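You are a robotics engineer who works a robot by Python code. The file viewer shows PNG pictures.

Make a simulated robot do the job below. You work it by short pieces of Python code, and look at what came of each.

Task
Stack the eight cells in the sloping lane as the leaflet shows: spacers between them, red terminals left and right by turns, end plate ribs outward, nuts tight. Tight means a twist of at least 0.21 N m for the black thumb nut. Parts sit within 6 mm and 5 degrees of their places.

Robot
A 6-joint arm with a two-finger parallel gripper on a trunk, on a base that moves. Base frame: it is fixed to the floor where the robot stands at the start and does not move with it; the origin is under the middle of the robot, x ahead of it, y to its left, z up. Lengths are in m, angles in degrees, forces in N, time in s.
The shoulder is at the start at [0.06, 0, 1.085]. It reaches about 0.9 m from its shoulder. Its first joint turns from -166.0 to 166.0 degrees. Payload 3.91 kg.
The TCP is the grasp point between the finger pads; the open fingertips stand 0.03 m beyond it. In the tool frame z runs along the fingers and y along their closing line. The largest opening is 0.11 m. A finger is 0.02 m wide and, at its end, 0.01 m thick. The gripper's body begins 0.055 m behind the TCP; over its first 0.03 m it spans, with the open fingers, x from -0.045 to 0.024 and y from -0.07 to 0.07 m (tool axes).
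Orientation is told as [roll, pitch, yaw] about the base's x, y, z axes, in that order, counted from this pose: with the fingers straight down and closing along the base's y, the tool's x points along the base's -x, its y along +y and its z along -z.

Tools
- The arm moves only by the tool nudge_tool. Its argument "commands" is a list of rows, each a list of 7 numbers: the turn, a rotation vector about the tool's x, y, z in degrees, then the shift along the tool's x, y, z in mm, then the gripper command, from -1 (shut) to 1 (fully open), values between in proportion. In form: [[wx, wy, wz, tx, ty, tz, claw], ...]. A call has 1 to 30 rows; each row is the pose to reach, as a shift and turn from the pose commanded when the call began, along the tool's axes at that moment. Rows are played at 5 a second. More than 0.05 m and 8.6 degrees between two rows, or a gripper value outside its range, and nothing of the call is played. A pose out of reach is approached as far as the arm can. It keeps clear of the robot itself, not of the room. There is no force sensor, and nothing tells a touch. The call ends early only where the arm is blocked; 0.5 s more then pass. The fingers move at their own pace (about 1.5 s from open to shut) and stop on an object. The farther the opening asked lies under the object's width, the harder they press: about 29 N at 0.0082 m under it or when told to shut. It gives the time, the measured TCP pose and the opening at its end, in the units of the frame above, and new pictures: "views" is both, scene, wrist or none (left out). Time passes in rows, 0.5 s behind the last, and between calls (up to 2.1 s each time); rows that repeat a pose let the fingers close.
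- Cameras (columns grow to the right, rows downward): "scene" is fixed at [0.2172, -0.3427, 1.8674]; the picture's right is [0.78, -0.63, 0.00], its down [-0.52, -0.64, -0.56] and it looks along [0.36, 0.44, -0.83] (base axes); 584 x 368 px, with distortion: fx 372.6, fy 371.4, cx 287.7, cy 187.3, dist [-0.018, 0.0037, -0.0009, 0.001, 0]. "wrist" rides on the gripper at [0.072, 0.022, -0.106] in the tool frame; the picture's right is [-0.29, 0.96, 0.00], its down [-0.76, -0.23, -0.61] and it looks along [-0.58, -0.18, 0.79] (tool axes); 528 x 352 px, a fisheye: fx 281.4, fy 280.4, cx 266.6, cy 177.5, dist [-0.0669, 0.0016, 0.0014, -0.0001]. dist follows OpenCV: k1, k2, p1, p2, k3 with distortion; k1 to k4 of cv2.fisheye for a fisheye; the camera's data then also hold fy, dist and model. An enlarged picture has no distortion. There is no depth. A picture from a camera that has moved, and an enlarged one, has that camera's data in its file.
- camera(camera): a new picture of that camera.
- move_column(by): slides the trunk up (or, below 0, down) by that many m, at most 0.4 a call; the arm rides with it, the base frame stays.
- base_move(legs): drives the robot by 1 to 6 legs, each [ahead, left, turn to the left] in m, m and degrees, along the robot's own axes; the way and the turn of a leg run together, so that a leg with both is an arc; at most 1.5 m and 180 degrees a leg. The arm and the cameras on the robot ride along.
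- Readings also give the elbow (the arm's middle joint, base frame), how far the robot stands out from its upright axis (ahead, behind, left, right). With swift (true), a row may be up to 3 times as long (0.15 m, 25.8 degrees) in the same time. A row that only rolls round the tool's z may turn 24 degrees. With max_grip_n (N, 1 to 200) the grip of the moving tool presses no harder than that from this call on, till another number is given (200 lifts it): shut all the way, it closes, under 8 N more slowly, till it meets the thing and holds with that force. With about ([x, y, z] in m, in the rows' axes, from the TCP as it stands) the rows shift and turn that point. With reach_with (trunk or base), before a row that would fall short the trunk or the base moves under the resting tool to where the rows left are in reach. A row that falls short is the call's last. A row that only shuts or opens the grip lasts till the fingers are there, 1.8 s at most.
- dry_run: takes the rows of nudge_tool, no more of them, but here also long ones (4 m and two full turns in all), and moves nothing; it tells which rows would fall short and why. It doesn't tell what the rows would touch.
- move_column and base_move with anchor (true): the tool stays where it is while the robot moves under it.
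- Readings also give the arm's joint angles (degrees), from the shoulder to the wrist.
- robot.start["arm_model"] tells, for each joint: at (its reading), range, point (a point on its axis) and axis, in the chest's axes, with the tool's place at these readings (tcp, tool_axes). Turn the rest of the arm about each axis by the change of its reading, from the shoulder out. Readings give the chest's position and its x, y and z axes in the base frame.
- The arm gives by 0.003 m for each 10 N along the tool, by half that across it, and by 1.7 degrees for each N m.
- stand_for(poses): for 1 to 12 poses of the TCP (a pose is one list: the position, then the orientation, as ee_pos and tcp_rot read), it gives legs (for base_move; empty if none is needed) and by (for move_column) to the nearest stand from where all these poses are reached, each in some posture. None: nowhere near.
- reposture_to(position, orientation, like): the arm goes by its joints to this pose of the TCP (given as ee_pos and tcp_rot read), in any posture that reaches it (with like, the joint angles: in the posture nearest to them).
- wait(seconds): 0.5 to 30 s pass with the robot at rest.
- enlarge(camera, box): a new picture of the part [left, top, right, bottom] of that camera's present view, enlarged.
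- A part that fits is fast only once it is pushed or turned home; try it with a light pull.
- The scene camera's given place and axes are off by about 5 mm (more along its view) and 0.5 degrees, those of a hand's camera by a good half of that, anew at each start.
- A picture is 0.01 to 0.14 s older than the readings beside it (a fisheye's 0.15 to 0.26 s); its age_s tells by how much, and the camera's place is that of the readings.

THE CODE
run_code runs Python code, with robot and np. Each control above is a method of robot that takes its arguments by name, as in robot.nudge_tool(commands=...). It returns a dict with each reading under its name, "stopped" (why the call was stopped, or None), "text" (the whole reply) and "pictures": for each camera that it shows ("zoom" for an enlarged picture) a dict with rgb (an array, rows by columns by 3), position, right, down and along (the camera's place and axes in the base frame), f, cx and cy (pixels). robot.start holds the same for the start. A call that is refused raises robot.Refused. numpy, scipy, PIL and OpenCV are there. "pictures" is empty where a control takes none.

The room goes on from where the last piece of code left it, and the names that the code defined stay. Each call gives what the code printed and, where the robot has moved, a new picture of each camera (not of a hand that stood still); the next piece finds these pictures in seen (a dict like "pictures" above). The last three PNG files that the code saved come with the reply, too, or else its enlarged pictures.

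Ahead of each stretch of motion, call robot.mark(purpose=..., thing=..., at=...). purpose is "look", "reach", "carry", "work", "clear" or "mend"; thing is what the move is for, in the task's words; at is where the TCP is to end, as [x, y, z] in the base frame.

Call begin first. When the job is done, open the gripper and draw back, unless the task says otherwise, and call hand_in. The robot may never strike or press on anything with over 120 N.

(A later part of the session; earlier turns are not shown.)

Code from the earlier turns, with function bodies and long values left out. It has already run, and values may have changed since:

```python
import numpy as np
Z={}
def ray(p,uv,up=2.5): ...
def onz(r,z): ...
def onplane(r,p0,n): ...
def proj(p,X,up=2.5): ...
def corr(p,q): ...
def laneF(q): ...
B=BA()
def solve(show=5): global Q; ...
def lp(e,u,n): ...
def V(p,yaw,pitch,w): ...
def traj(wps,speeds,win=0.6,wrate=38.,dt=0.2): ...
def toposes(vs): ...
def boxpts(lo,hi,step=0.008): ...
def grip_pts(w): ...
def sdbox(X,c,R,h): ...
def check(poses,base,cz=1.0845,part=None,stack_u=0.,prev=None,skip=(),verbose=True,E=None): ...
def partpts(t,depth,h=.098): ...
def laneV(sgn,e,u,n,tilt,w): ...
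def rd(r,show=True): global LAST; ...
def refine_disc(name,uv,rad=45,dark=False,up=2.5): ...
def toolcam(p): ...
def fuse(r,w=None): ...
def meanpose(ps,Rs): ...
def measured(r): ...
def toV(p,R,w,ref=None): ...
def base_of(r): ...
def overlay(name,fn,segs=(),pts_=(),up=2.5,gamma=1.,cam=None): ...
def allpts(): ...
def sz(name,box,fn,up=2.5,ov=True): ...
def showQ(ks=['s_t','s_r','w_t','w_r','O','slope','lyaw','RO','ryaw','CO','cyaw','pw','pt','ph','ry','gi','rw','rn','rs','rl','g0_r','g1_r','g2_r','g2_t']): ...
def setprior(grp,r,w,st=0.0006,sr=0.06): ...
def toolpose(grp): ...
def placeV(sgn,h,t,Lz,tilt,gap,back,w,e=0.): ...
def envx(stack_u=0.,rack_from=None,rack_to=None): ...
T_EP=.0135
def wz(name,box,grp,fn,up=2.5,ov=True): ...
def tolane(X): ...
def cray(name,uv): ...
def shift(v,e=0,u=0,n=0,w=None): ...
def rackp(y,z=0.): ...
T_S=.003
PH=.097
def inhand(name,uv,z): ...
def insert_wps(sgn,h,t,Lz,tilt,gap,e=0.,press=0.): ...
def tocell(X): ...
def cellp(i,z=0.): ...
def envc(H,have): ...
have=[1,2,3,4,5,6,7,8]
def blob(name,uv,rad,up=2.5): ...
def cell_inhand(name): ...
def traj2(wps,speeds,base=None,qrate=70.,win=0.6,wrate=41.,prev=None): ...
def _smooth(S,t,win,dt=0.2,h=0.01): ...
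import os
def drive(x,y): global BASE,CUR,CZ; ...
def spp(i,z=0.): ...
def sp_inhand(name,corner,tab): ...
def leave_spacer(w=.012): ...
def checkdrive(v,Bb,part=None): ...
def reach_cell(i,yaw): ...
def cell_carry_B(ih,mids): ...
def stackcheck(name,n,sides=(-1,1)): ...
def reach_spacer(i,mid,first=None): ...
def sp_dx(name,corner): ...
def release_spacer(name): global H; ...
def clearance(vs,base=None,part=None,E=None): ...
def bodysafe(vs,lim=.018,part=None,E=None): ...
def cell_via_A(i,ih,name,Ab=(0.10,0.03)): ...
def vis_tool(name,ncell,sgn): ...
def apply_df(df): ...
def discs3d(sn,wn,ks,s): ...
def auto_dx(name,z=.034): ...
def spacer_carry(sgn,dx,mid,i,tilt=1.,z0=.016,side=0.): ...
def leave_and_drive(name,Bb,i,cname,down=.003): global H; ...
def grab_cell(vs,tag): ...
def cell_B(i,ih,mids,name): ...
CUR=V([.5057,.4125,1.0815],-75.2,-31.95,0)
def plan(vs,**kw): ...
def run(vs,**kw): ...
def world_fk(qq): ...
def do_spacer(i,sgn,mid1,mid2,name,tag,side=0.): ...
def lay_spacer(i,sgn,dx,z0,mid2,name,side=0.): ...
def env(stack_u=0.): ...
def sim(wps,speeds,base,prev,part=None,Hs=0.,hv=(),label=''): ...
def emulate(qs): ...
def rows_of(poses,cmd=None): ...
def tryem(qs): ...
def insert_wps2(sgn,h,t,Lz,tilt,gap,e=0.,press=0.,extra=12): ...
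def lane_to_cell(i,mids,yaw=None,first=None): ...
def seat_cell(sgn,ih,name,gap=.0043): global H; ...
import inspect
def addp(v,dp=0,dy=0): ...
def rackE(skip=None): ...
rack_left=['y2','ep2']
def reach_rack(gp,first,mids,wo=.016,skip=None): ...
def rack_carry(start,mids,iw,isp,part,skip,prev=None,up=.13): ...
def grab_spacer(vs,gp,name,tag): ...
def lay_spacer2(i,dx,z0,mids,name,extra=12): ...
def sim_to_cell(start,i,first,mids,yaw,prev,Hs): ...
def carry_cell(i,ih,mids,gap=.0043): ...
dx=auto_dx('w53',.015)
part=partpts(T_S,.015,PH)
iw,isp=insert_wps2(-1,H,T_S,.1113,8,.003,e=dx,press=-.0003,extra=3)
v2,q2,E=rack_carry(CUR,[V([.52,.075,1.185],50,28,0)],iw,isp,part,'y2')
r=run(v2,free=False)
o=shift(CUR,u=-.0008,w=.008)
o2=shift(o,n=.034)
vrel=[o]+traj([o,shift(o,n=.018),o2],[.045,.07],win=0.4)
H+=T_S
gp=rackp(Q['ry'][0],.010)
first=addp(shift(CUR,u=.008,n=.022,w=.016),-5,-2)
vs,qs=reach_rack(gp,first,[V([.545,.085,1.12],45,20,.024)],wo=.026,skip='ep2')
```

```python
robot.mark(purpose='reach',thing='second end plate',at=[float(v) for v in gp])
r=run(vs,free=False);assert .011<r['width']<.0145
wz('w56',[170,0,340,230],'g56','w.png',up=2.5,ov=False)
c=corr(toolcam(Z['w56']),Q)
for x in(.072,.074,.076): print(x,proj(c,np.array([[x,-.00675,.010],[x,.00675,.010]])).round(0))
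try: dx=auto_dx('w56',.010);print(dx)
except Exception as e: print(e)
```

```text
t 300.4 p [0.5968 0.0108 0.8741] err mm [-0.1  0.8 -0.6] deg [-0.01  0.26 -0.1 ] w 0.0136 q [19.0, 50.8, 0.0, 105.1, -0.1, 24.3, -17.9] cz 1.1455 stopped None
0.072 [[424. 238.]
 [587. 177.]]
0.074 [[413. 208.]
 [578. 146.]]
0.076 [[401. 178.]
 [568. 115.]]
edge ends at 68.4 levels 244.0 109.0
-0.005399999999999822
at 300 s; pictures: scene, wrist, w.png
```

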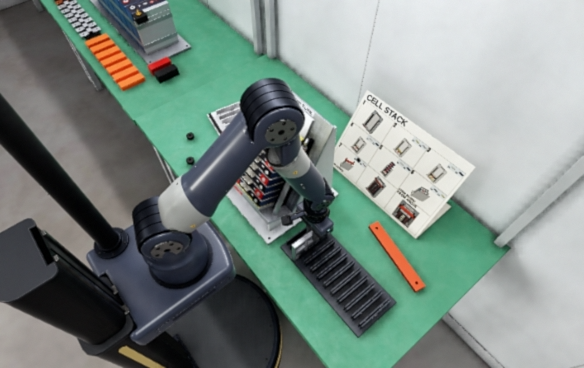

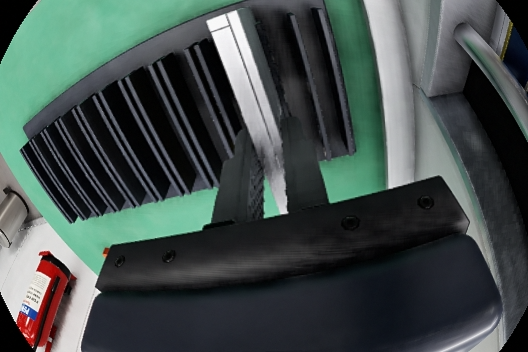

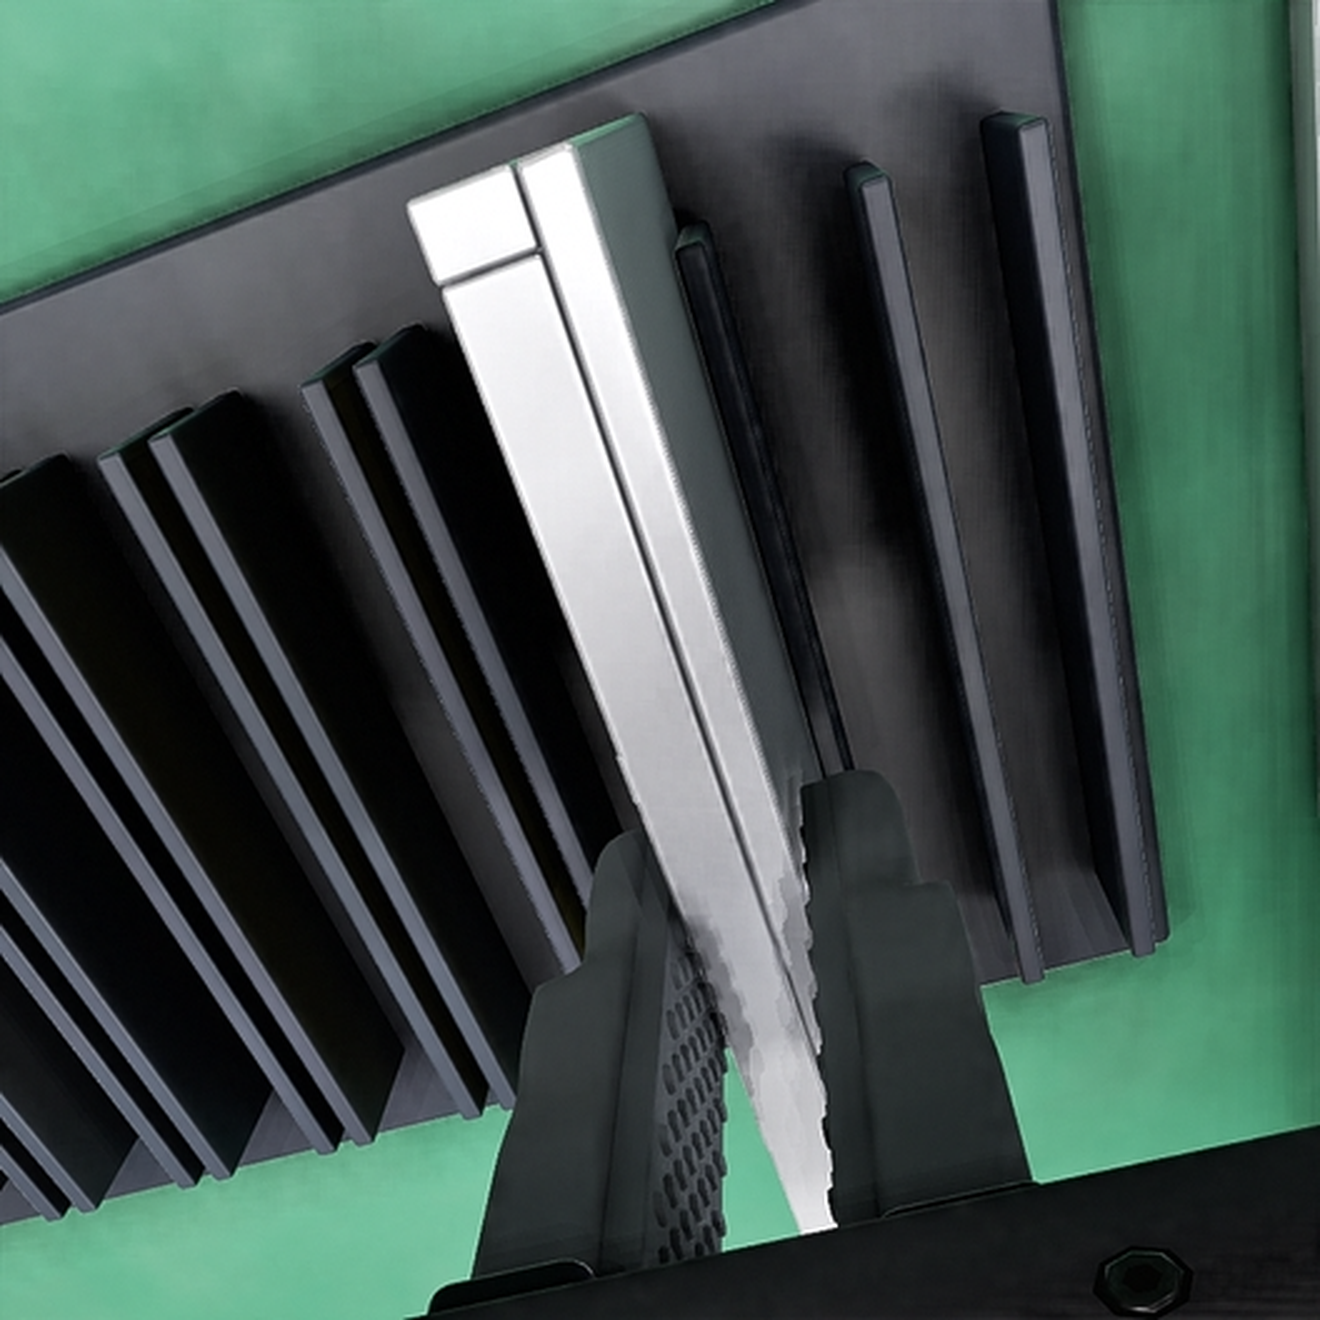

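```python
dx=.0004;Lz=.1075
iw=[placeV(-1,H,T_EP,Lz,11,.035,.088,0,dx),placeV(-1,H,T_EP,Lz,9.5,.0078,.052,0,dx),placeV(-1,H,T_EP,Lz,8.3,.0052,.015,0,dx),placeV(-1,H,T_EP,Lz,8,.004,0,0,dx)];isp=[.12,.07,.04]
part=partpts(T_EP,.02,PH)
v2,q2,E=rack_carry(CUR,[V([.52,.09,1.19],45,26,0)],iw,isp,part,'ep2')
plan(v2,part=part,E=E,verbose=False);bodysafe(v2,part=part,E=E)
m=clearance(v2[:17],part=part,E=E);near={k:round(1000*d) for k,d in m.items() if d<.035 and k[1]!='table'};print(near)
assert all(d>=18 for d in near.values())
rack_left.remove('ep2')
robot.mark(purpose='carry',thing='second end plate',at=[float(v) for v in v2[-1][:3]])
r=run(v2,free=False);print('lane err',(tolane(measured(r)[0])-tolane(CUR[:3])).round(1))
wz('w57_a',[130,0,400,230],'g57','w.png',up=1.8,ov=False);sz('s57',[205,95,305,195],'s.png',up=1.8,ov=False)
```

```text
rows 26 qmin [ -39.  -12.    0.  105. -118.   24.  -27.] qmax [ 20.  51.   0. 131.  -0.  57.  50.] dqmax [ 7.  7.  0.  2. 12.  5. 12.]
  near: {'part/table': (np.float64(8.5), 0), 'part/stack': (np.float64(4.1), 25), 'part/tabs': (np.float64(4.1), 25), 'part/rod1': (np.float64(22.5), 24), 'part/rod-1': (np.float64(23.3), 20), 'fingers/tabs': (np.float64(11.4), 25), 'part/rail1': (np.float64(1.6), 24), 'part/rail-1': (np.float64(2.4), 20), 'fingers/stack': (np.float64(11.6), 25), 'part/floor': (np.float64(0.5), 25), 'part/back': (np.float64(10.5), 25), 'part/gusset': (np.float64(20.5), 25)}
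{('part', 'stack'): 9, ('part', 'tabs'): 20}
Traceback (most recent call last):
  File "code120", line 7, in <module>
    assert all(d>=18 for d in near.values())
           ~~~^^^^^^^^^^^^^^^^^^^^^^^^^^^^^^
AssertionError
at 300 s; pictures: scene, wrist
```

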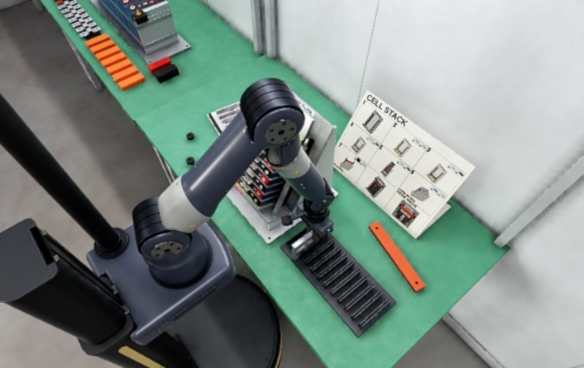

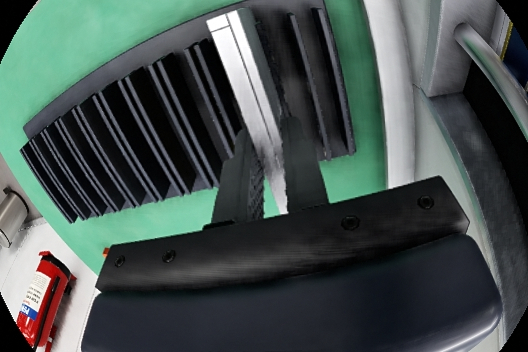

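```python
def rowclear(vs,part,E,names=('stack','tabs','rod1','rod-1')):
    out=[]
    for p,R,g in toposes(vs):
        X=part@R.T+p;out.append(min(sdbox(X,*E[n]).min() for n in names))
    return (1000*np.array(out)).round(0)
print(rowclear(v2,part,E))
for mids in ([V([.505,.085,1.20],45,26,0)],[V([.505,.08,1.17],40,22,0),V([.515,.21,1.19],78,46,0)],[V([.51,.09,1.21],48,30,0)]):
    v2,q2,E=rack_carry(CUR,mids,iw,isp,part,'ep2');print(rowclear(v2,part,E))
```

```text
[122. 122. 122. 122. 120. 105.  87.  74.  66.  60.  58.  52.  23.   9.  13.  17.  23.  29.  21.  11.   7.   6.   5.   4.   4.   4.]
rows 26 qmin [ -39.  -15.    0.  105. -118.   24.  -30.] qmax [ 20.  51.   0. 131.  -0.  60.  50.] dqmax [ 8.  7.  0.  2. 13.  5. 12.]
  near: {'part/table': (np.float64(8.5), 0), 'part/stack': (np.float64(4.1), 25), 'part/tabs': (np.float64(4.1), 25), 'part/rod1': (np.float64(22.5), 24), 'part/rod-1': (np.float64(23.3), 20), 'fingers/tabs': (np.float64(11.4), 25), 'part/rail1': (np.float64(1.6), 24), 'part/rail-1': (np.float64(2.4), 20), 'fingers/stack': (np.float64(11.6), 25), 'part/floor': (np.float64(0.5), 25), 'part/back': (np.float64(10.5), 25), 'part/gusset': (np.float64(20.5), 25)}
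[122. 122. 122. 122. 120. 106.  89.  79.  74.  70.  73.  63.  34.  17.  18.  21.  24.  29.  21.  11.   7.   6.   5.   4.   4.   4.]
rows 26 qmin [ -41.  -17.    0.  105. -118.   24.  -28.] qmax [ 20.  51.   0. 131.  -0.  58.  50.] dqmax [ 8.  7.  0.  2. 13.  7. 12.]
  near: {'part/table': (np.float64(8.5), 0), 'part/stack': (np.float64(4.1), 25), 'part/tabs': (np.float64(4.1), 25), 'part/rod1': (np.float64(22.5), 24), 'part/rod-1': (np.float64(23.3), 21), 'fingers/tabs': (np.float64(11.4), 25), 'part/rail1': (np.float64(1.6), 25), 'part/rail-1': (np.float64(2.4), 21), 'fingers/stack': (np.float64(11.6), 25), 'part/floor': (np.float64(0.5), 25), 'part/back': (np.float64(10.5), 25), 'part/gusset': (np.float64(20.5), 25)}
[122. 122. 122. 122. 120. 105.  88.  78.  71.  69.  68.  48.  25.  16.  11.  12.  19.  28.  22.  11.   7.   6.   5.   4.   4.   4.]
rows 26 qmin [ -39.  -16.    0.  105. -118.   24.  -28.] qmax [ 20.  51.   0. 131.  -0.  59.  50.] dqmax [ 7.  7.  0.  2. 13.  5. 12.]
  near: {'part/table': (np.float64(8.5), 0), 'part/stack': (np.float64(4.1), 25), 'part/tabs': (np.float64(4.1), 25), 'part/rod1': (np.float64(22.5), 24), 'part/rod-1': (np.float64(23.3), 22), 'fingers/tabs': (np.float64(11.4), 25), 'part/rail1': (np.float64(1.6), 24), 'part/rail-1': (np.float64(2.4), 22), 'fingers/stack': (np.float64(11.6), 25), 'part/floor': (np.float64(0.5), 25), 'part/back': (np.float64(10.5), 25), 'part/gusset': (np.float64(20.5), 25)}
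[122. 122. 122. 122. 120. 106.  89.  79.  73.  68.  68.  69.  46.  25.  24.  25.  27.  30.  21.  11.   7.   6.   5.   4.   4.   4.]
at 300 s; pictures: none, as the robot has not moved
```

```python
plan(v2,part=part,E=E,verbose=False);bodysafe(v2,part=part,E=E)
rack_left.remove('ep2')
robot.mark(purpose='carry',thing='second end plate',at=[float(v) for v in v2[-1][:3]])
r=run(v2,free=False);print('lane err',(tolane(measured(r)[0])-tolane(CUR[:3])).round(1))
wz('w57_a',[130,0,400,230],'g57','w.png',up=1.8,ov=False);sz('s57',[205,95,305,195],'s.png',up=2.2,ov=False)
```

```text
t 305.8 p [0.6239 0.252  1.1143] err mm [-0.5  0.1 -1. ] deg [ 0.12  0.04 -0.04] w 0.0136 q [-30.5, 13.5, 0.0, 128.3, -118.3, 29.9, 50.1] cz 1.1448 stopped None
lane err [ 0.1 -1.1  0.1]
at 306 s; pictures: scene, wrist, w.png, s.png
```

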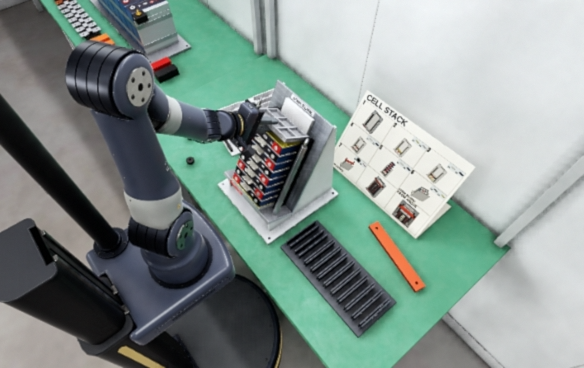

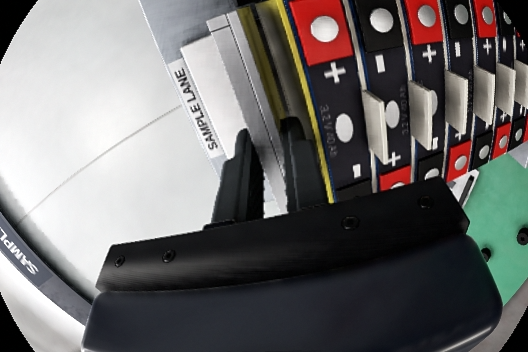

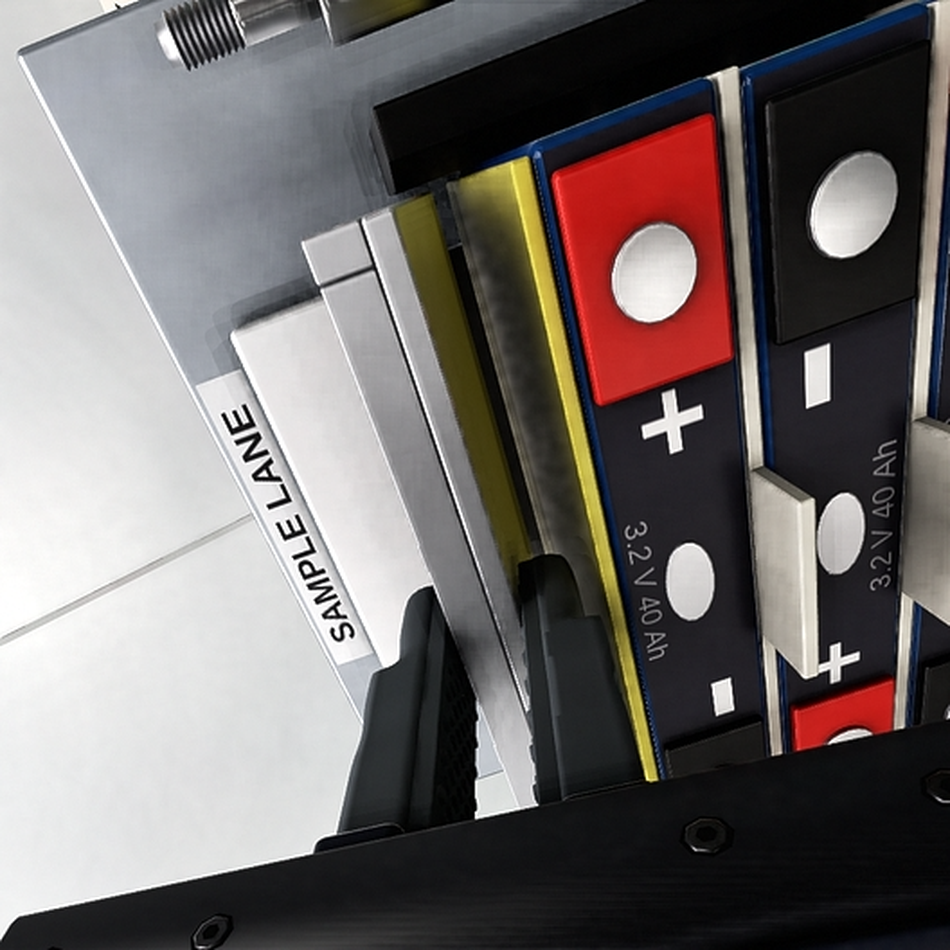

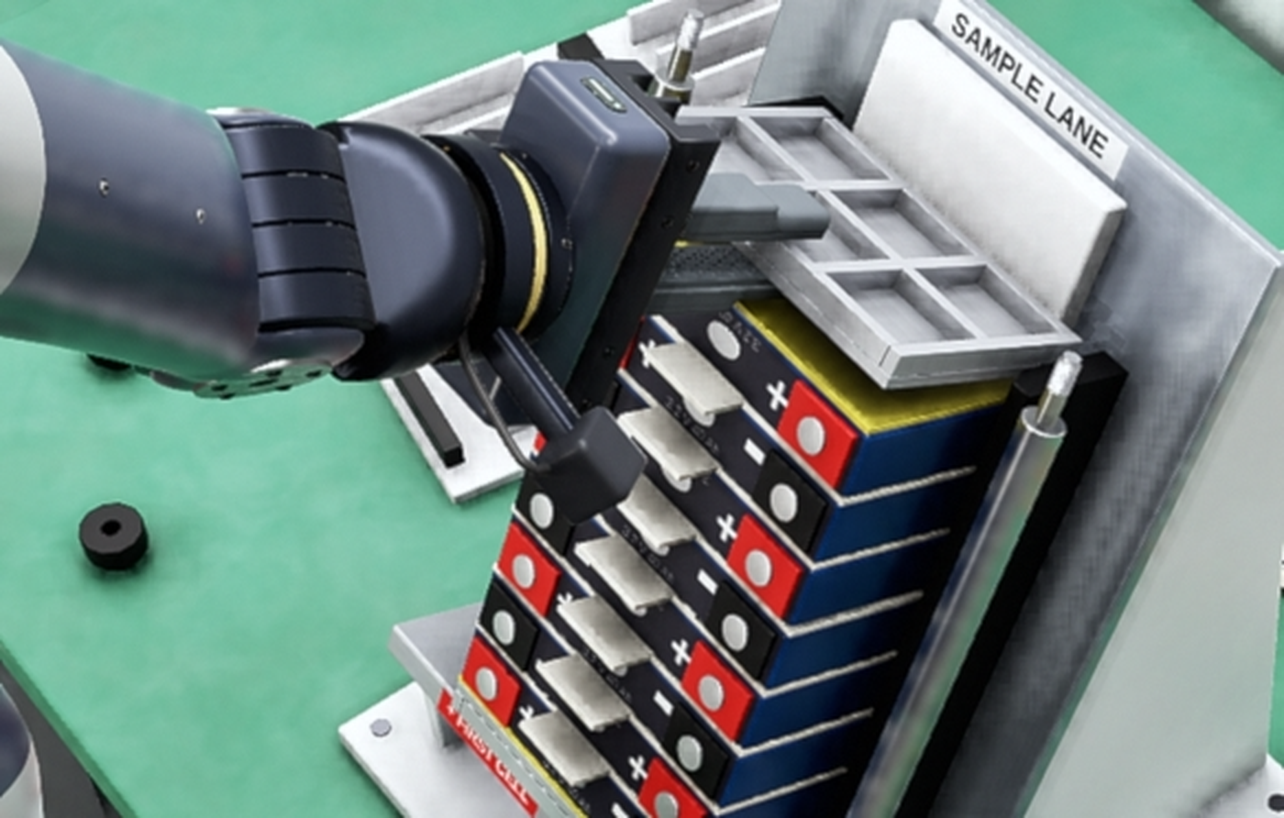

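```python
o=shift(CUR,u=.0008,w=.0195);o2=shift(o,n=.038)
vrel=[o,o]+traj([o,shift(o,n=.024),o2],[.035,.06],win=0.4)
plan(vrel,E=envc(H,have))
robot.mark(purpose='clear',thing='second end plate',at=[float(v) for v in o2[:3]])
run(vrel);H+=T_EP
wz('w58_a',[130,0,400,230],'g58','w.png',up=1.8,ov=False);sz('s58',[205,95,305,195],'s.png',up=2.2,ov=False)
sz('s58_bar',[355,210,440,300],'b.png',up=2.5,ov=False)
```

```text
rows 9 qmin [ -35.    6.    0.  128. -118.   30.   40.] qmax [ -30.   13.    0.  132. -107.   31.   49.] dqmax [1. 2. 0. 1. 3. 0. 2.]
  near: {'fingers/stack': (np.float64(2.7), 4), 'fingers/tabs': (np.float64(2.5), 3)}
t 308.9 p [0.5898 0.252  1.1309] err mm [-0.3 -0.3 -0.7] deg [ 0.04  0.03 -0.04] w 0.0195 q [-35.1, 6.2, 0.0, 131.8, -106.9, 31.3, 40.9] cz 1.1448 stopped None
at 309 s; pictures: scene, wrist, w.png, s.png, b.png
```

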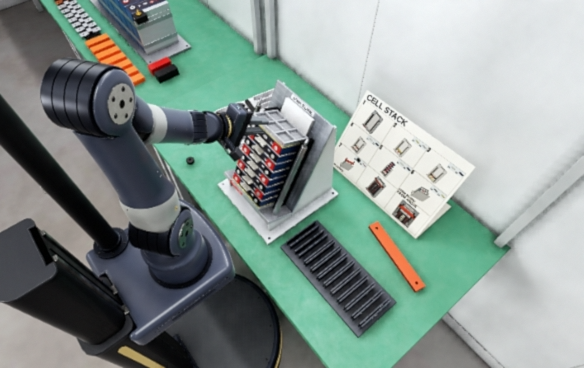

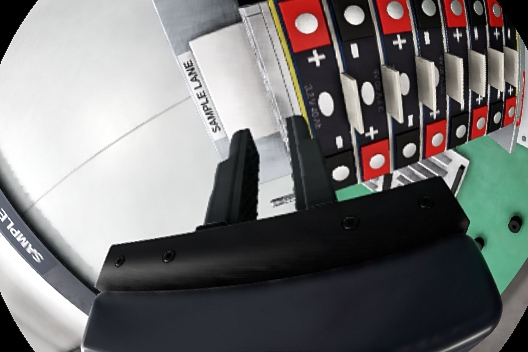

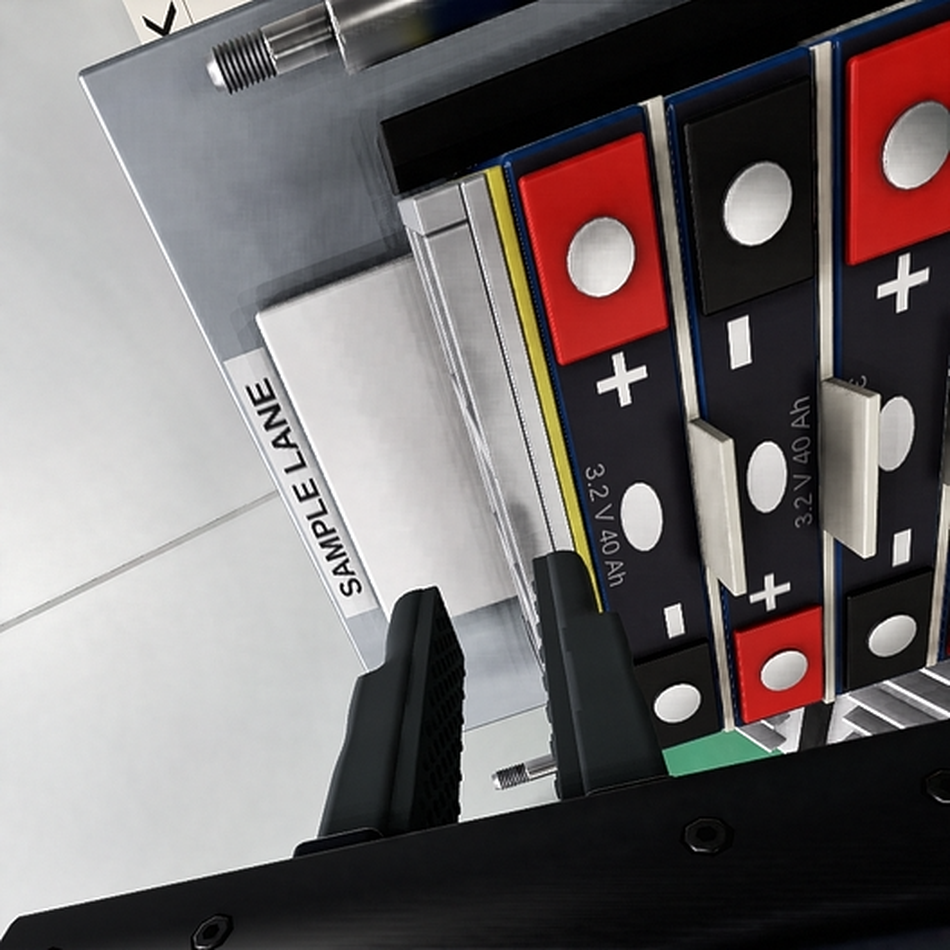

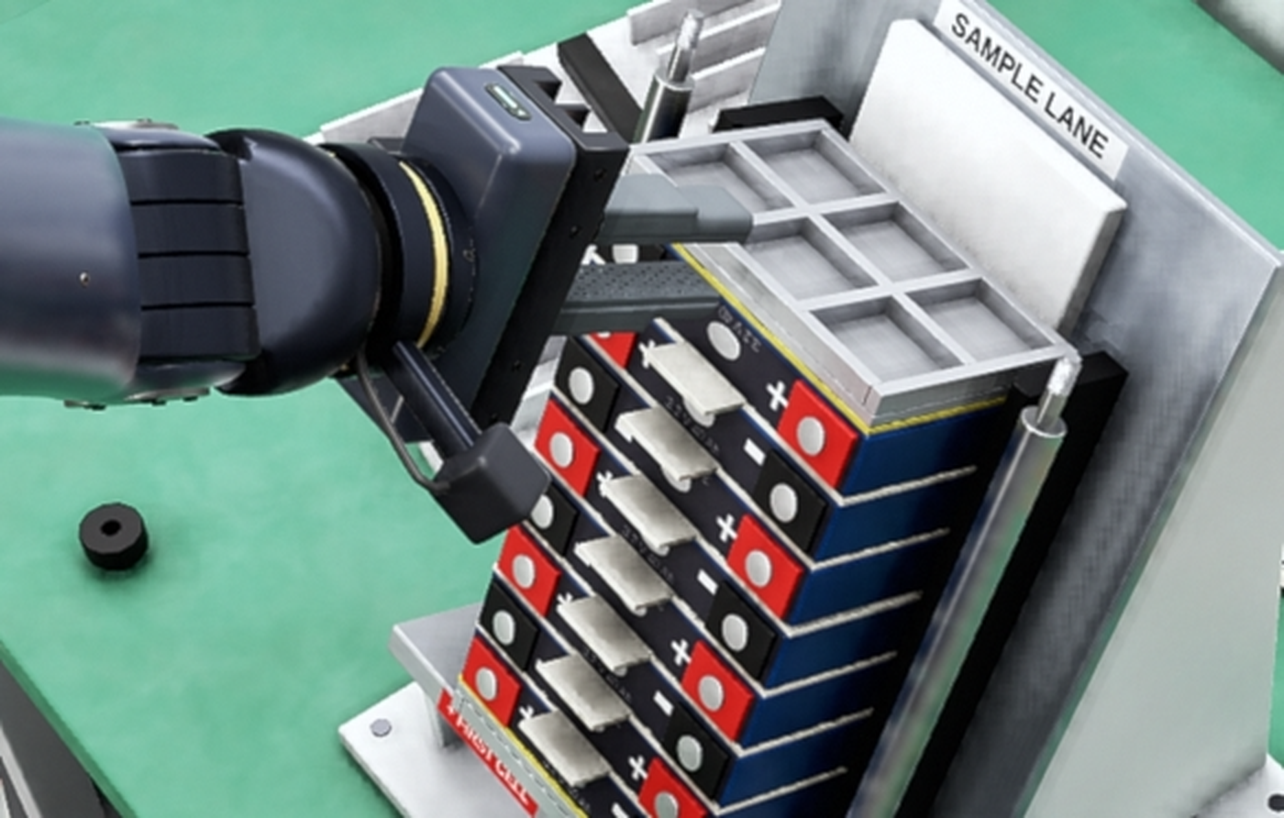

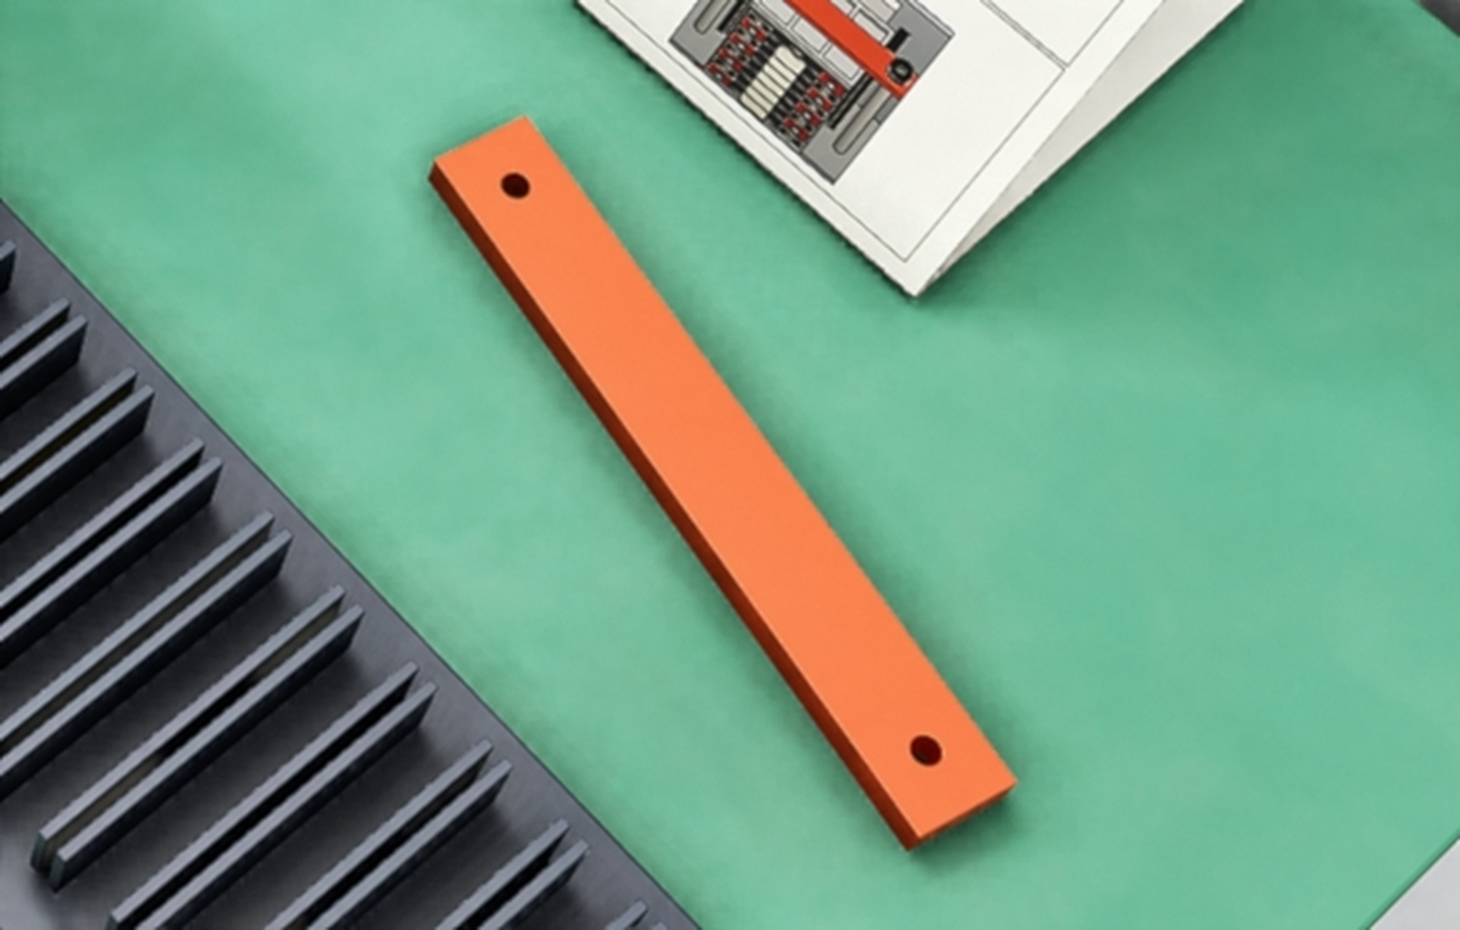

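```python
wz('w58_pinL',[255,180,315,220],'g58','t.png',up=2,ov=False)
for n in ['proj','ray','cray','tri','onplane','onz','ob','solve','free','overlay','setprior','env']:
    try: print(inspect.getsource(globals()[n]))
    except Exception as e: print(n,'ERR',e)
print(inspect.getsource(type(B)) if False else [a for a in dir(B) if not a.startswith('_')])
c=corr(Z['s58_bar'],Q)
for zt in(.773,):
    P=[onz(ray(c,np.array(uv,float)),zt) for uv in[(526,116),(436,161),(919,837),(1017,782),(515,185),(926,750)]]
    print(np.round(P,4));print('w',np.linalg.norm(P[0]-P[1]),np.linalg.norm(P[2]-P[3]),'L',np.linalg.norm(P[1]-P[2]),np.linalg.norm(P[0]-P[3]),'holes',np.linalg.norm(P[4]-P[5]))
    for X,uv in((P[1],(430,179)),(P[2],(908,852))):
        print([ (t,(proj(c,X-[0,0,t/1000])[0]-uv).round(1)) for t in(10,12,14)])
print('leaflet',onz(ray(c,np.array([915,295.])),.761),onz(ray(c,np.array([580,5.])),.761))
```

```text
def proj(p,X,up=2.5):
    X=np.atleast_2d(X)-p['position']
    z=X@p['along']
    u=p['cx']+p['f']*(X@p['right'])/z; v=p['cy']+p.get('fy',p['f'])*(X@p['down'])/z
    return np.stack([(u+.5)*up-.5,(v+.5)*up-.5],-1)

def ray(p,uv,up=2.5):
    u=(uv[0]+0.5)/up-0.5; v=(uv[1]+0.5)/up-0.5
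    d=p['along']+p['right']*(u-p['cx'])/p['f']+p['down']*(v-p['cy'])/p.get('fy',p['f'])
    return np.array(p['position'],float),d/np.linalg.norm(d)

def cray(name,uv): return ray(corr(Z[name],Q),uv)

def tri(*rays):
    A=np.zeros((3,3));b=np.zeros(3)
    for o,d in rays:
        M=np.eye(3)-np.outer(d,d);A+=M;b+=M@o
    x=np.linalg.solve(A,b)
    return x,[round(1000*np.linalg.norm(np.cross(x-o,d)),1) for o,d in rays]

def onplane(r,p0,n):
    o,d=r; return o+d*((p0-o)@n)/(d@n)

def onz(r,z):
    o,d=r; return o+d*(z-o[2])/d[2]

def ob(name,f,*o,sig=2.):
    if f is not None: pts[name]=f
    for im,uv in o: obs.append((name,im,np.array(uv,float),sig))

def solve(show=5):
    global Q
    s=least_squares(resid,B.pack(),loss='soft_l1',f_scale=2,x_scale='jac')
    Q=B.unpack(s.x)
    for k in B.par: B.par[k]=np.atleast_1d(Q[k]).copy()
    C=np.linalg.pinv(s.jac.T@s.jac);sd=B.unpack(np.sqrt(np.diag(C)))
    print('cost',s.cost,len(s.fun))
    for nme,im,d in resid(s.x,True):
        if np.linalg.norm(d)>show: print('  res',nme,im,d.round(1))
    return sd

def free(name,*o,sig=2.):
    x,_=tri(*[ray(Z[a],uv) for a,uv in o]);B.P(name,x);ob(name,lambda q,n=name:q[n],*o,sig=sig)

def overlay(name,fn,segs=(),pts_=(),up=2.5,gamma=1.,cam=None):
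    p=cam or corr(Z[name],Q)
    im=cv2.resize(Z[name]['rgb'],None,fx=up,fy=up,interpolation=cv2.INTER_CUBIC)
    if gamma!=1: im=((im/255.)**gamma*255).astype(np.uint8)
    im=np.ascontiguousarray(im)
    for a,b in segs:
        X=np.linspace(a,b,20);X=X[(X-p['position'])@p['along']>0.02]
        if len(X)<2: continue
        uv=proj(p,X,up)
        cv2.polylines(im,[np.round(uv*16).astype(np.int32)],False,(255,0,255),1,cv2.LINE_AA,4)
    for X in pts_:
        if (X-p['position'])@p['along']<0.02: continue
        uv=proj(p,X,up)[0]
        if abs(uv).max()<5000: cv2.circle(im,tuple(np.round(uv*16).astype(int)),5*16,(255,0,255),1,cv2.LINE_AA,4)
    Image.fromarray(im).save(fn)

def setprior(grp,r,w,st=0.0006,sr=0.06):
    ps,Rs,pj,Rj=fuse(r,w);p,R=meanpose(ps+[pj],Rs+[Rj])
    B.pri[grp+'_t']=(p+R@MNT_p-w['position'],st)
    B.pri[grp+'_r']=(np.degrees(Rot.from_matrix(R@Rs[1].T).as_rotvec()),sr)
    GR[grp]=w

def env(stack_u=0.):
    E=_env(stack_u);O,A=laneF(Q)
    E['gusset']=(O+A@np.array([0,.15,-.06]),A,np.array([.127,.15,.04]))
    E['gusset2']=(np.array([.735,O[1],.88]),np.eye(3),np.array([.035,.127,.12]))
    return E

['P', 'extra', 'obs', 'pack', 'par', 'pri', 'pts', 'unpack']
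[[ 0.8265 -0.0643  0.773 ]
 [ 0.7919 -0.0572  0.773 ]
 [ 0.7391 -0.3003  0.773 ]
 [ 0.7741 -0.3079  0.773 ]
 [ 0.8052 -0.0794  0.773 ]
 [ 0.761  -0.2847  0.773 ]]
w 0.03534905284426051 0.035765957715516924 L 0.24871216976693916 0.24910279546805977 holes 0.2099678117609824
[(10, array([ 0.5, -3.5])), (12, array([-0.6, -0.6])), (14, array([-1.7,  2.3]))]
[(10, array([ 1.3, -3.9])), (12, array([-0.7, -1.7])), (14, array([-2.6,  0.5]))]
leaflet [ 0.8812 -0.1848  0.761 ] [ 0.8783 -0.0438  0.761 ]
at 309 s; pictures: t.png
```

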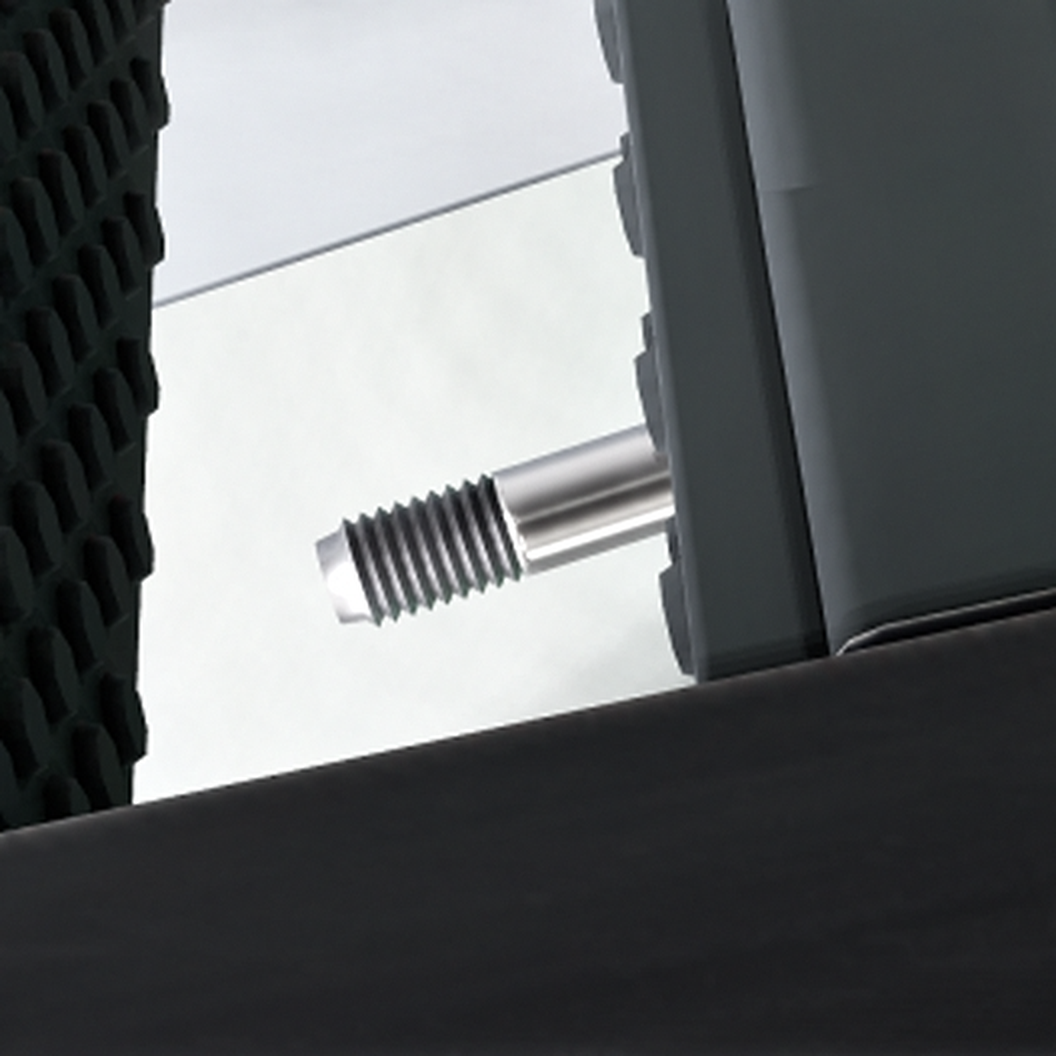

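```python
O,A=laneF(Q);E_,U_,N_=A.T
def pinmeas(name,up,pairs):
    c=corr(Z[name],Q);out={}
    for k,(a,b) in pairs.items():
        ra,rb=ray(c,np.array(a,float),up),ray(c,np.array(b,float),up);d=ra[1]+rb[1];d/=np.linalg.norm(d)
        X=onplane((ra[0],d),lp(0,0,.0512),N_);dist=np.linalg.norm(X-ra[0])
        out[k]=(ra[0],d);print(name,k,tolane(X).round(1),'dia %.2f'%(1000*dist*np.linalg.norm(ra[1]-rb[1])),'cam',tolane(ra[0]).round(0))
    return out
m1=pinmeas('w52_pinR',2,dict(tip=((271,235),(335,356)),crest=((302,185),(388,363)),plain=((485,120),(560,286)),root=((715,28),(785,203))))
m2=pinmeas('w46_pinR',2.5,dict(tip=((294,407),(370,541)),crest=((326,361),(430,549)),plain=((525,290),(615,470)),sh=((735,80),(918,470))))
m3=pinmeas('w52_pinL',2,dict(tip=((208,522),(230,603)),crest=((237,497),(275,605)),plain=((386,453),(417,553)),sh=((562,327),(630,528))))
m4=pinmeas('w58_pinL',2,dict(tip=((316,540),(340,622)),crest=((345,520),(378,626)),plain=((495,474),(527,574))))
m5=pinmeas('w49_pinR',1,dict(tip=((188,203),(213,246)),crest=((197,185),(232,250)),plain=((263,158),(298,222)),sh=((329,82),(398,219))))
sz('s58_pinR',[280,125,305,150],'p1.png',up=2.5,ov=False);sz('s58_pinL',[250,92,275,117],'p2.png',up=2.5,ov=False)
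for nm,e in(('s58_pinR',-.105),('s58_pinL',.105)): print(proj(corr(Z[nm],Q),np.array([lp(e,.2979,.0512),lp(e,.2711,.0512)])).round(1))
```

```text
w52_pinR tip [-105.1  300.1   51.2] dia 5.40 cam [-76. 257. 251.]
w52_pinR crest [-105.2  297.5   51.2] dia 7.81 cam [-76. 257. 251.]
w52_pinR plain [-105.3  286.9   51.2] dia 7.18 cam [-76. 257. 251.]
w52_pinR root [-105.2  273.6   51.2] dia 7.41 cam [-76. 257. 251.]
w46_pinR tip [-104.7  299.5   51.2] dia 5.60 cam [-73. 241. 267.]
w46_pinR crest [-104.7  296.9   51.2] dia 7.82 cam [-73. 241. 267.]
w46_pinR plain [-104.7  286.3   51.2] dia 7.34 cam [-73. 241. 267.]
w46_pinR sh [-104.7  272.2   51.2] dia 15.67 cam [-73. 241. 267.]
w52_pinL tip [103.4 299.7  51.2] dia 5.68 cam [-76. 257. 251.]
w52_pinL crest [103.5 297.1  51.2] dia 7.75 cam [-76. 257. 251.]
w52_pinL plain [103.5 286.6  51.2] dia 7.07 cam [-76. 257. 251.]
w52_pinL sh [102.6 272.4  51.2] dia 14.27 cam [-76. 257. 251.]
w58_pinL tip [103.2 298.4  51.2] dia 5.85 cam [-75. 277. 256.]
w58_pinL crest [103.5 296.1  51.2] dia 7.60 cam [-75. 277. 256.]
w58_pinL plain [103.4 285.3  51.2] dia 7.17 cam [-75. 277. 256.]
w49_pinR tip [-106.   299.6   51.2] dia 5.14 cam [-76. 212. 240.]
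w49_pinR crest [-106.1  297.2   51.2] dia 7.64 cam [-76. 212. 240.]
w49_pinR plain [-106.   286.2   51.2] dia 7.44 cam [-76. 212. 240.]
w49_pinR sh [-106.1  272.5   51.2] dia 15.41 cam [-76. 212. 240.]
[[1294.8  511.6]
 [1166.6  803. ]]
[[694.2 175.2]
 [602.4 464.8]]
at 309 s; pictures: p1.png, p2.png
```

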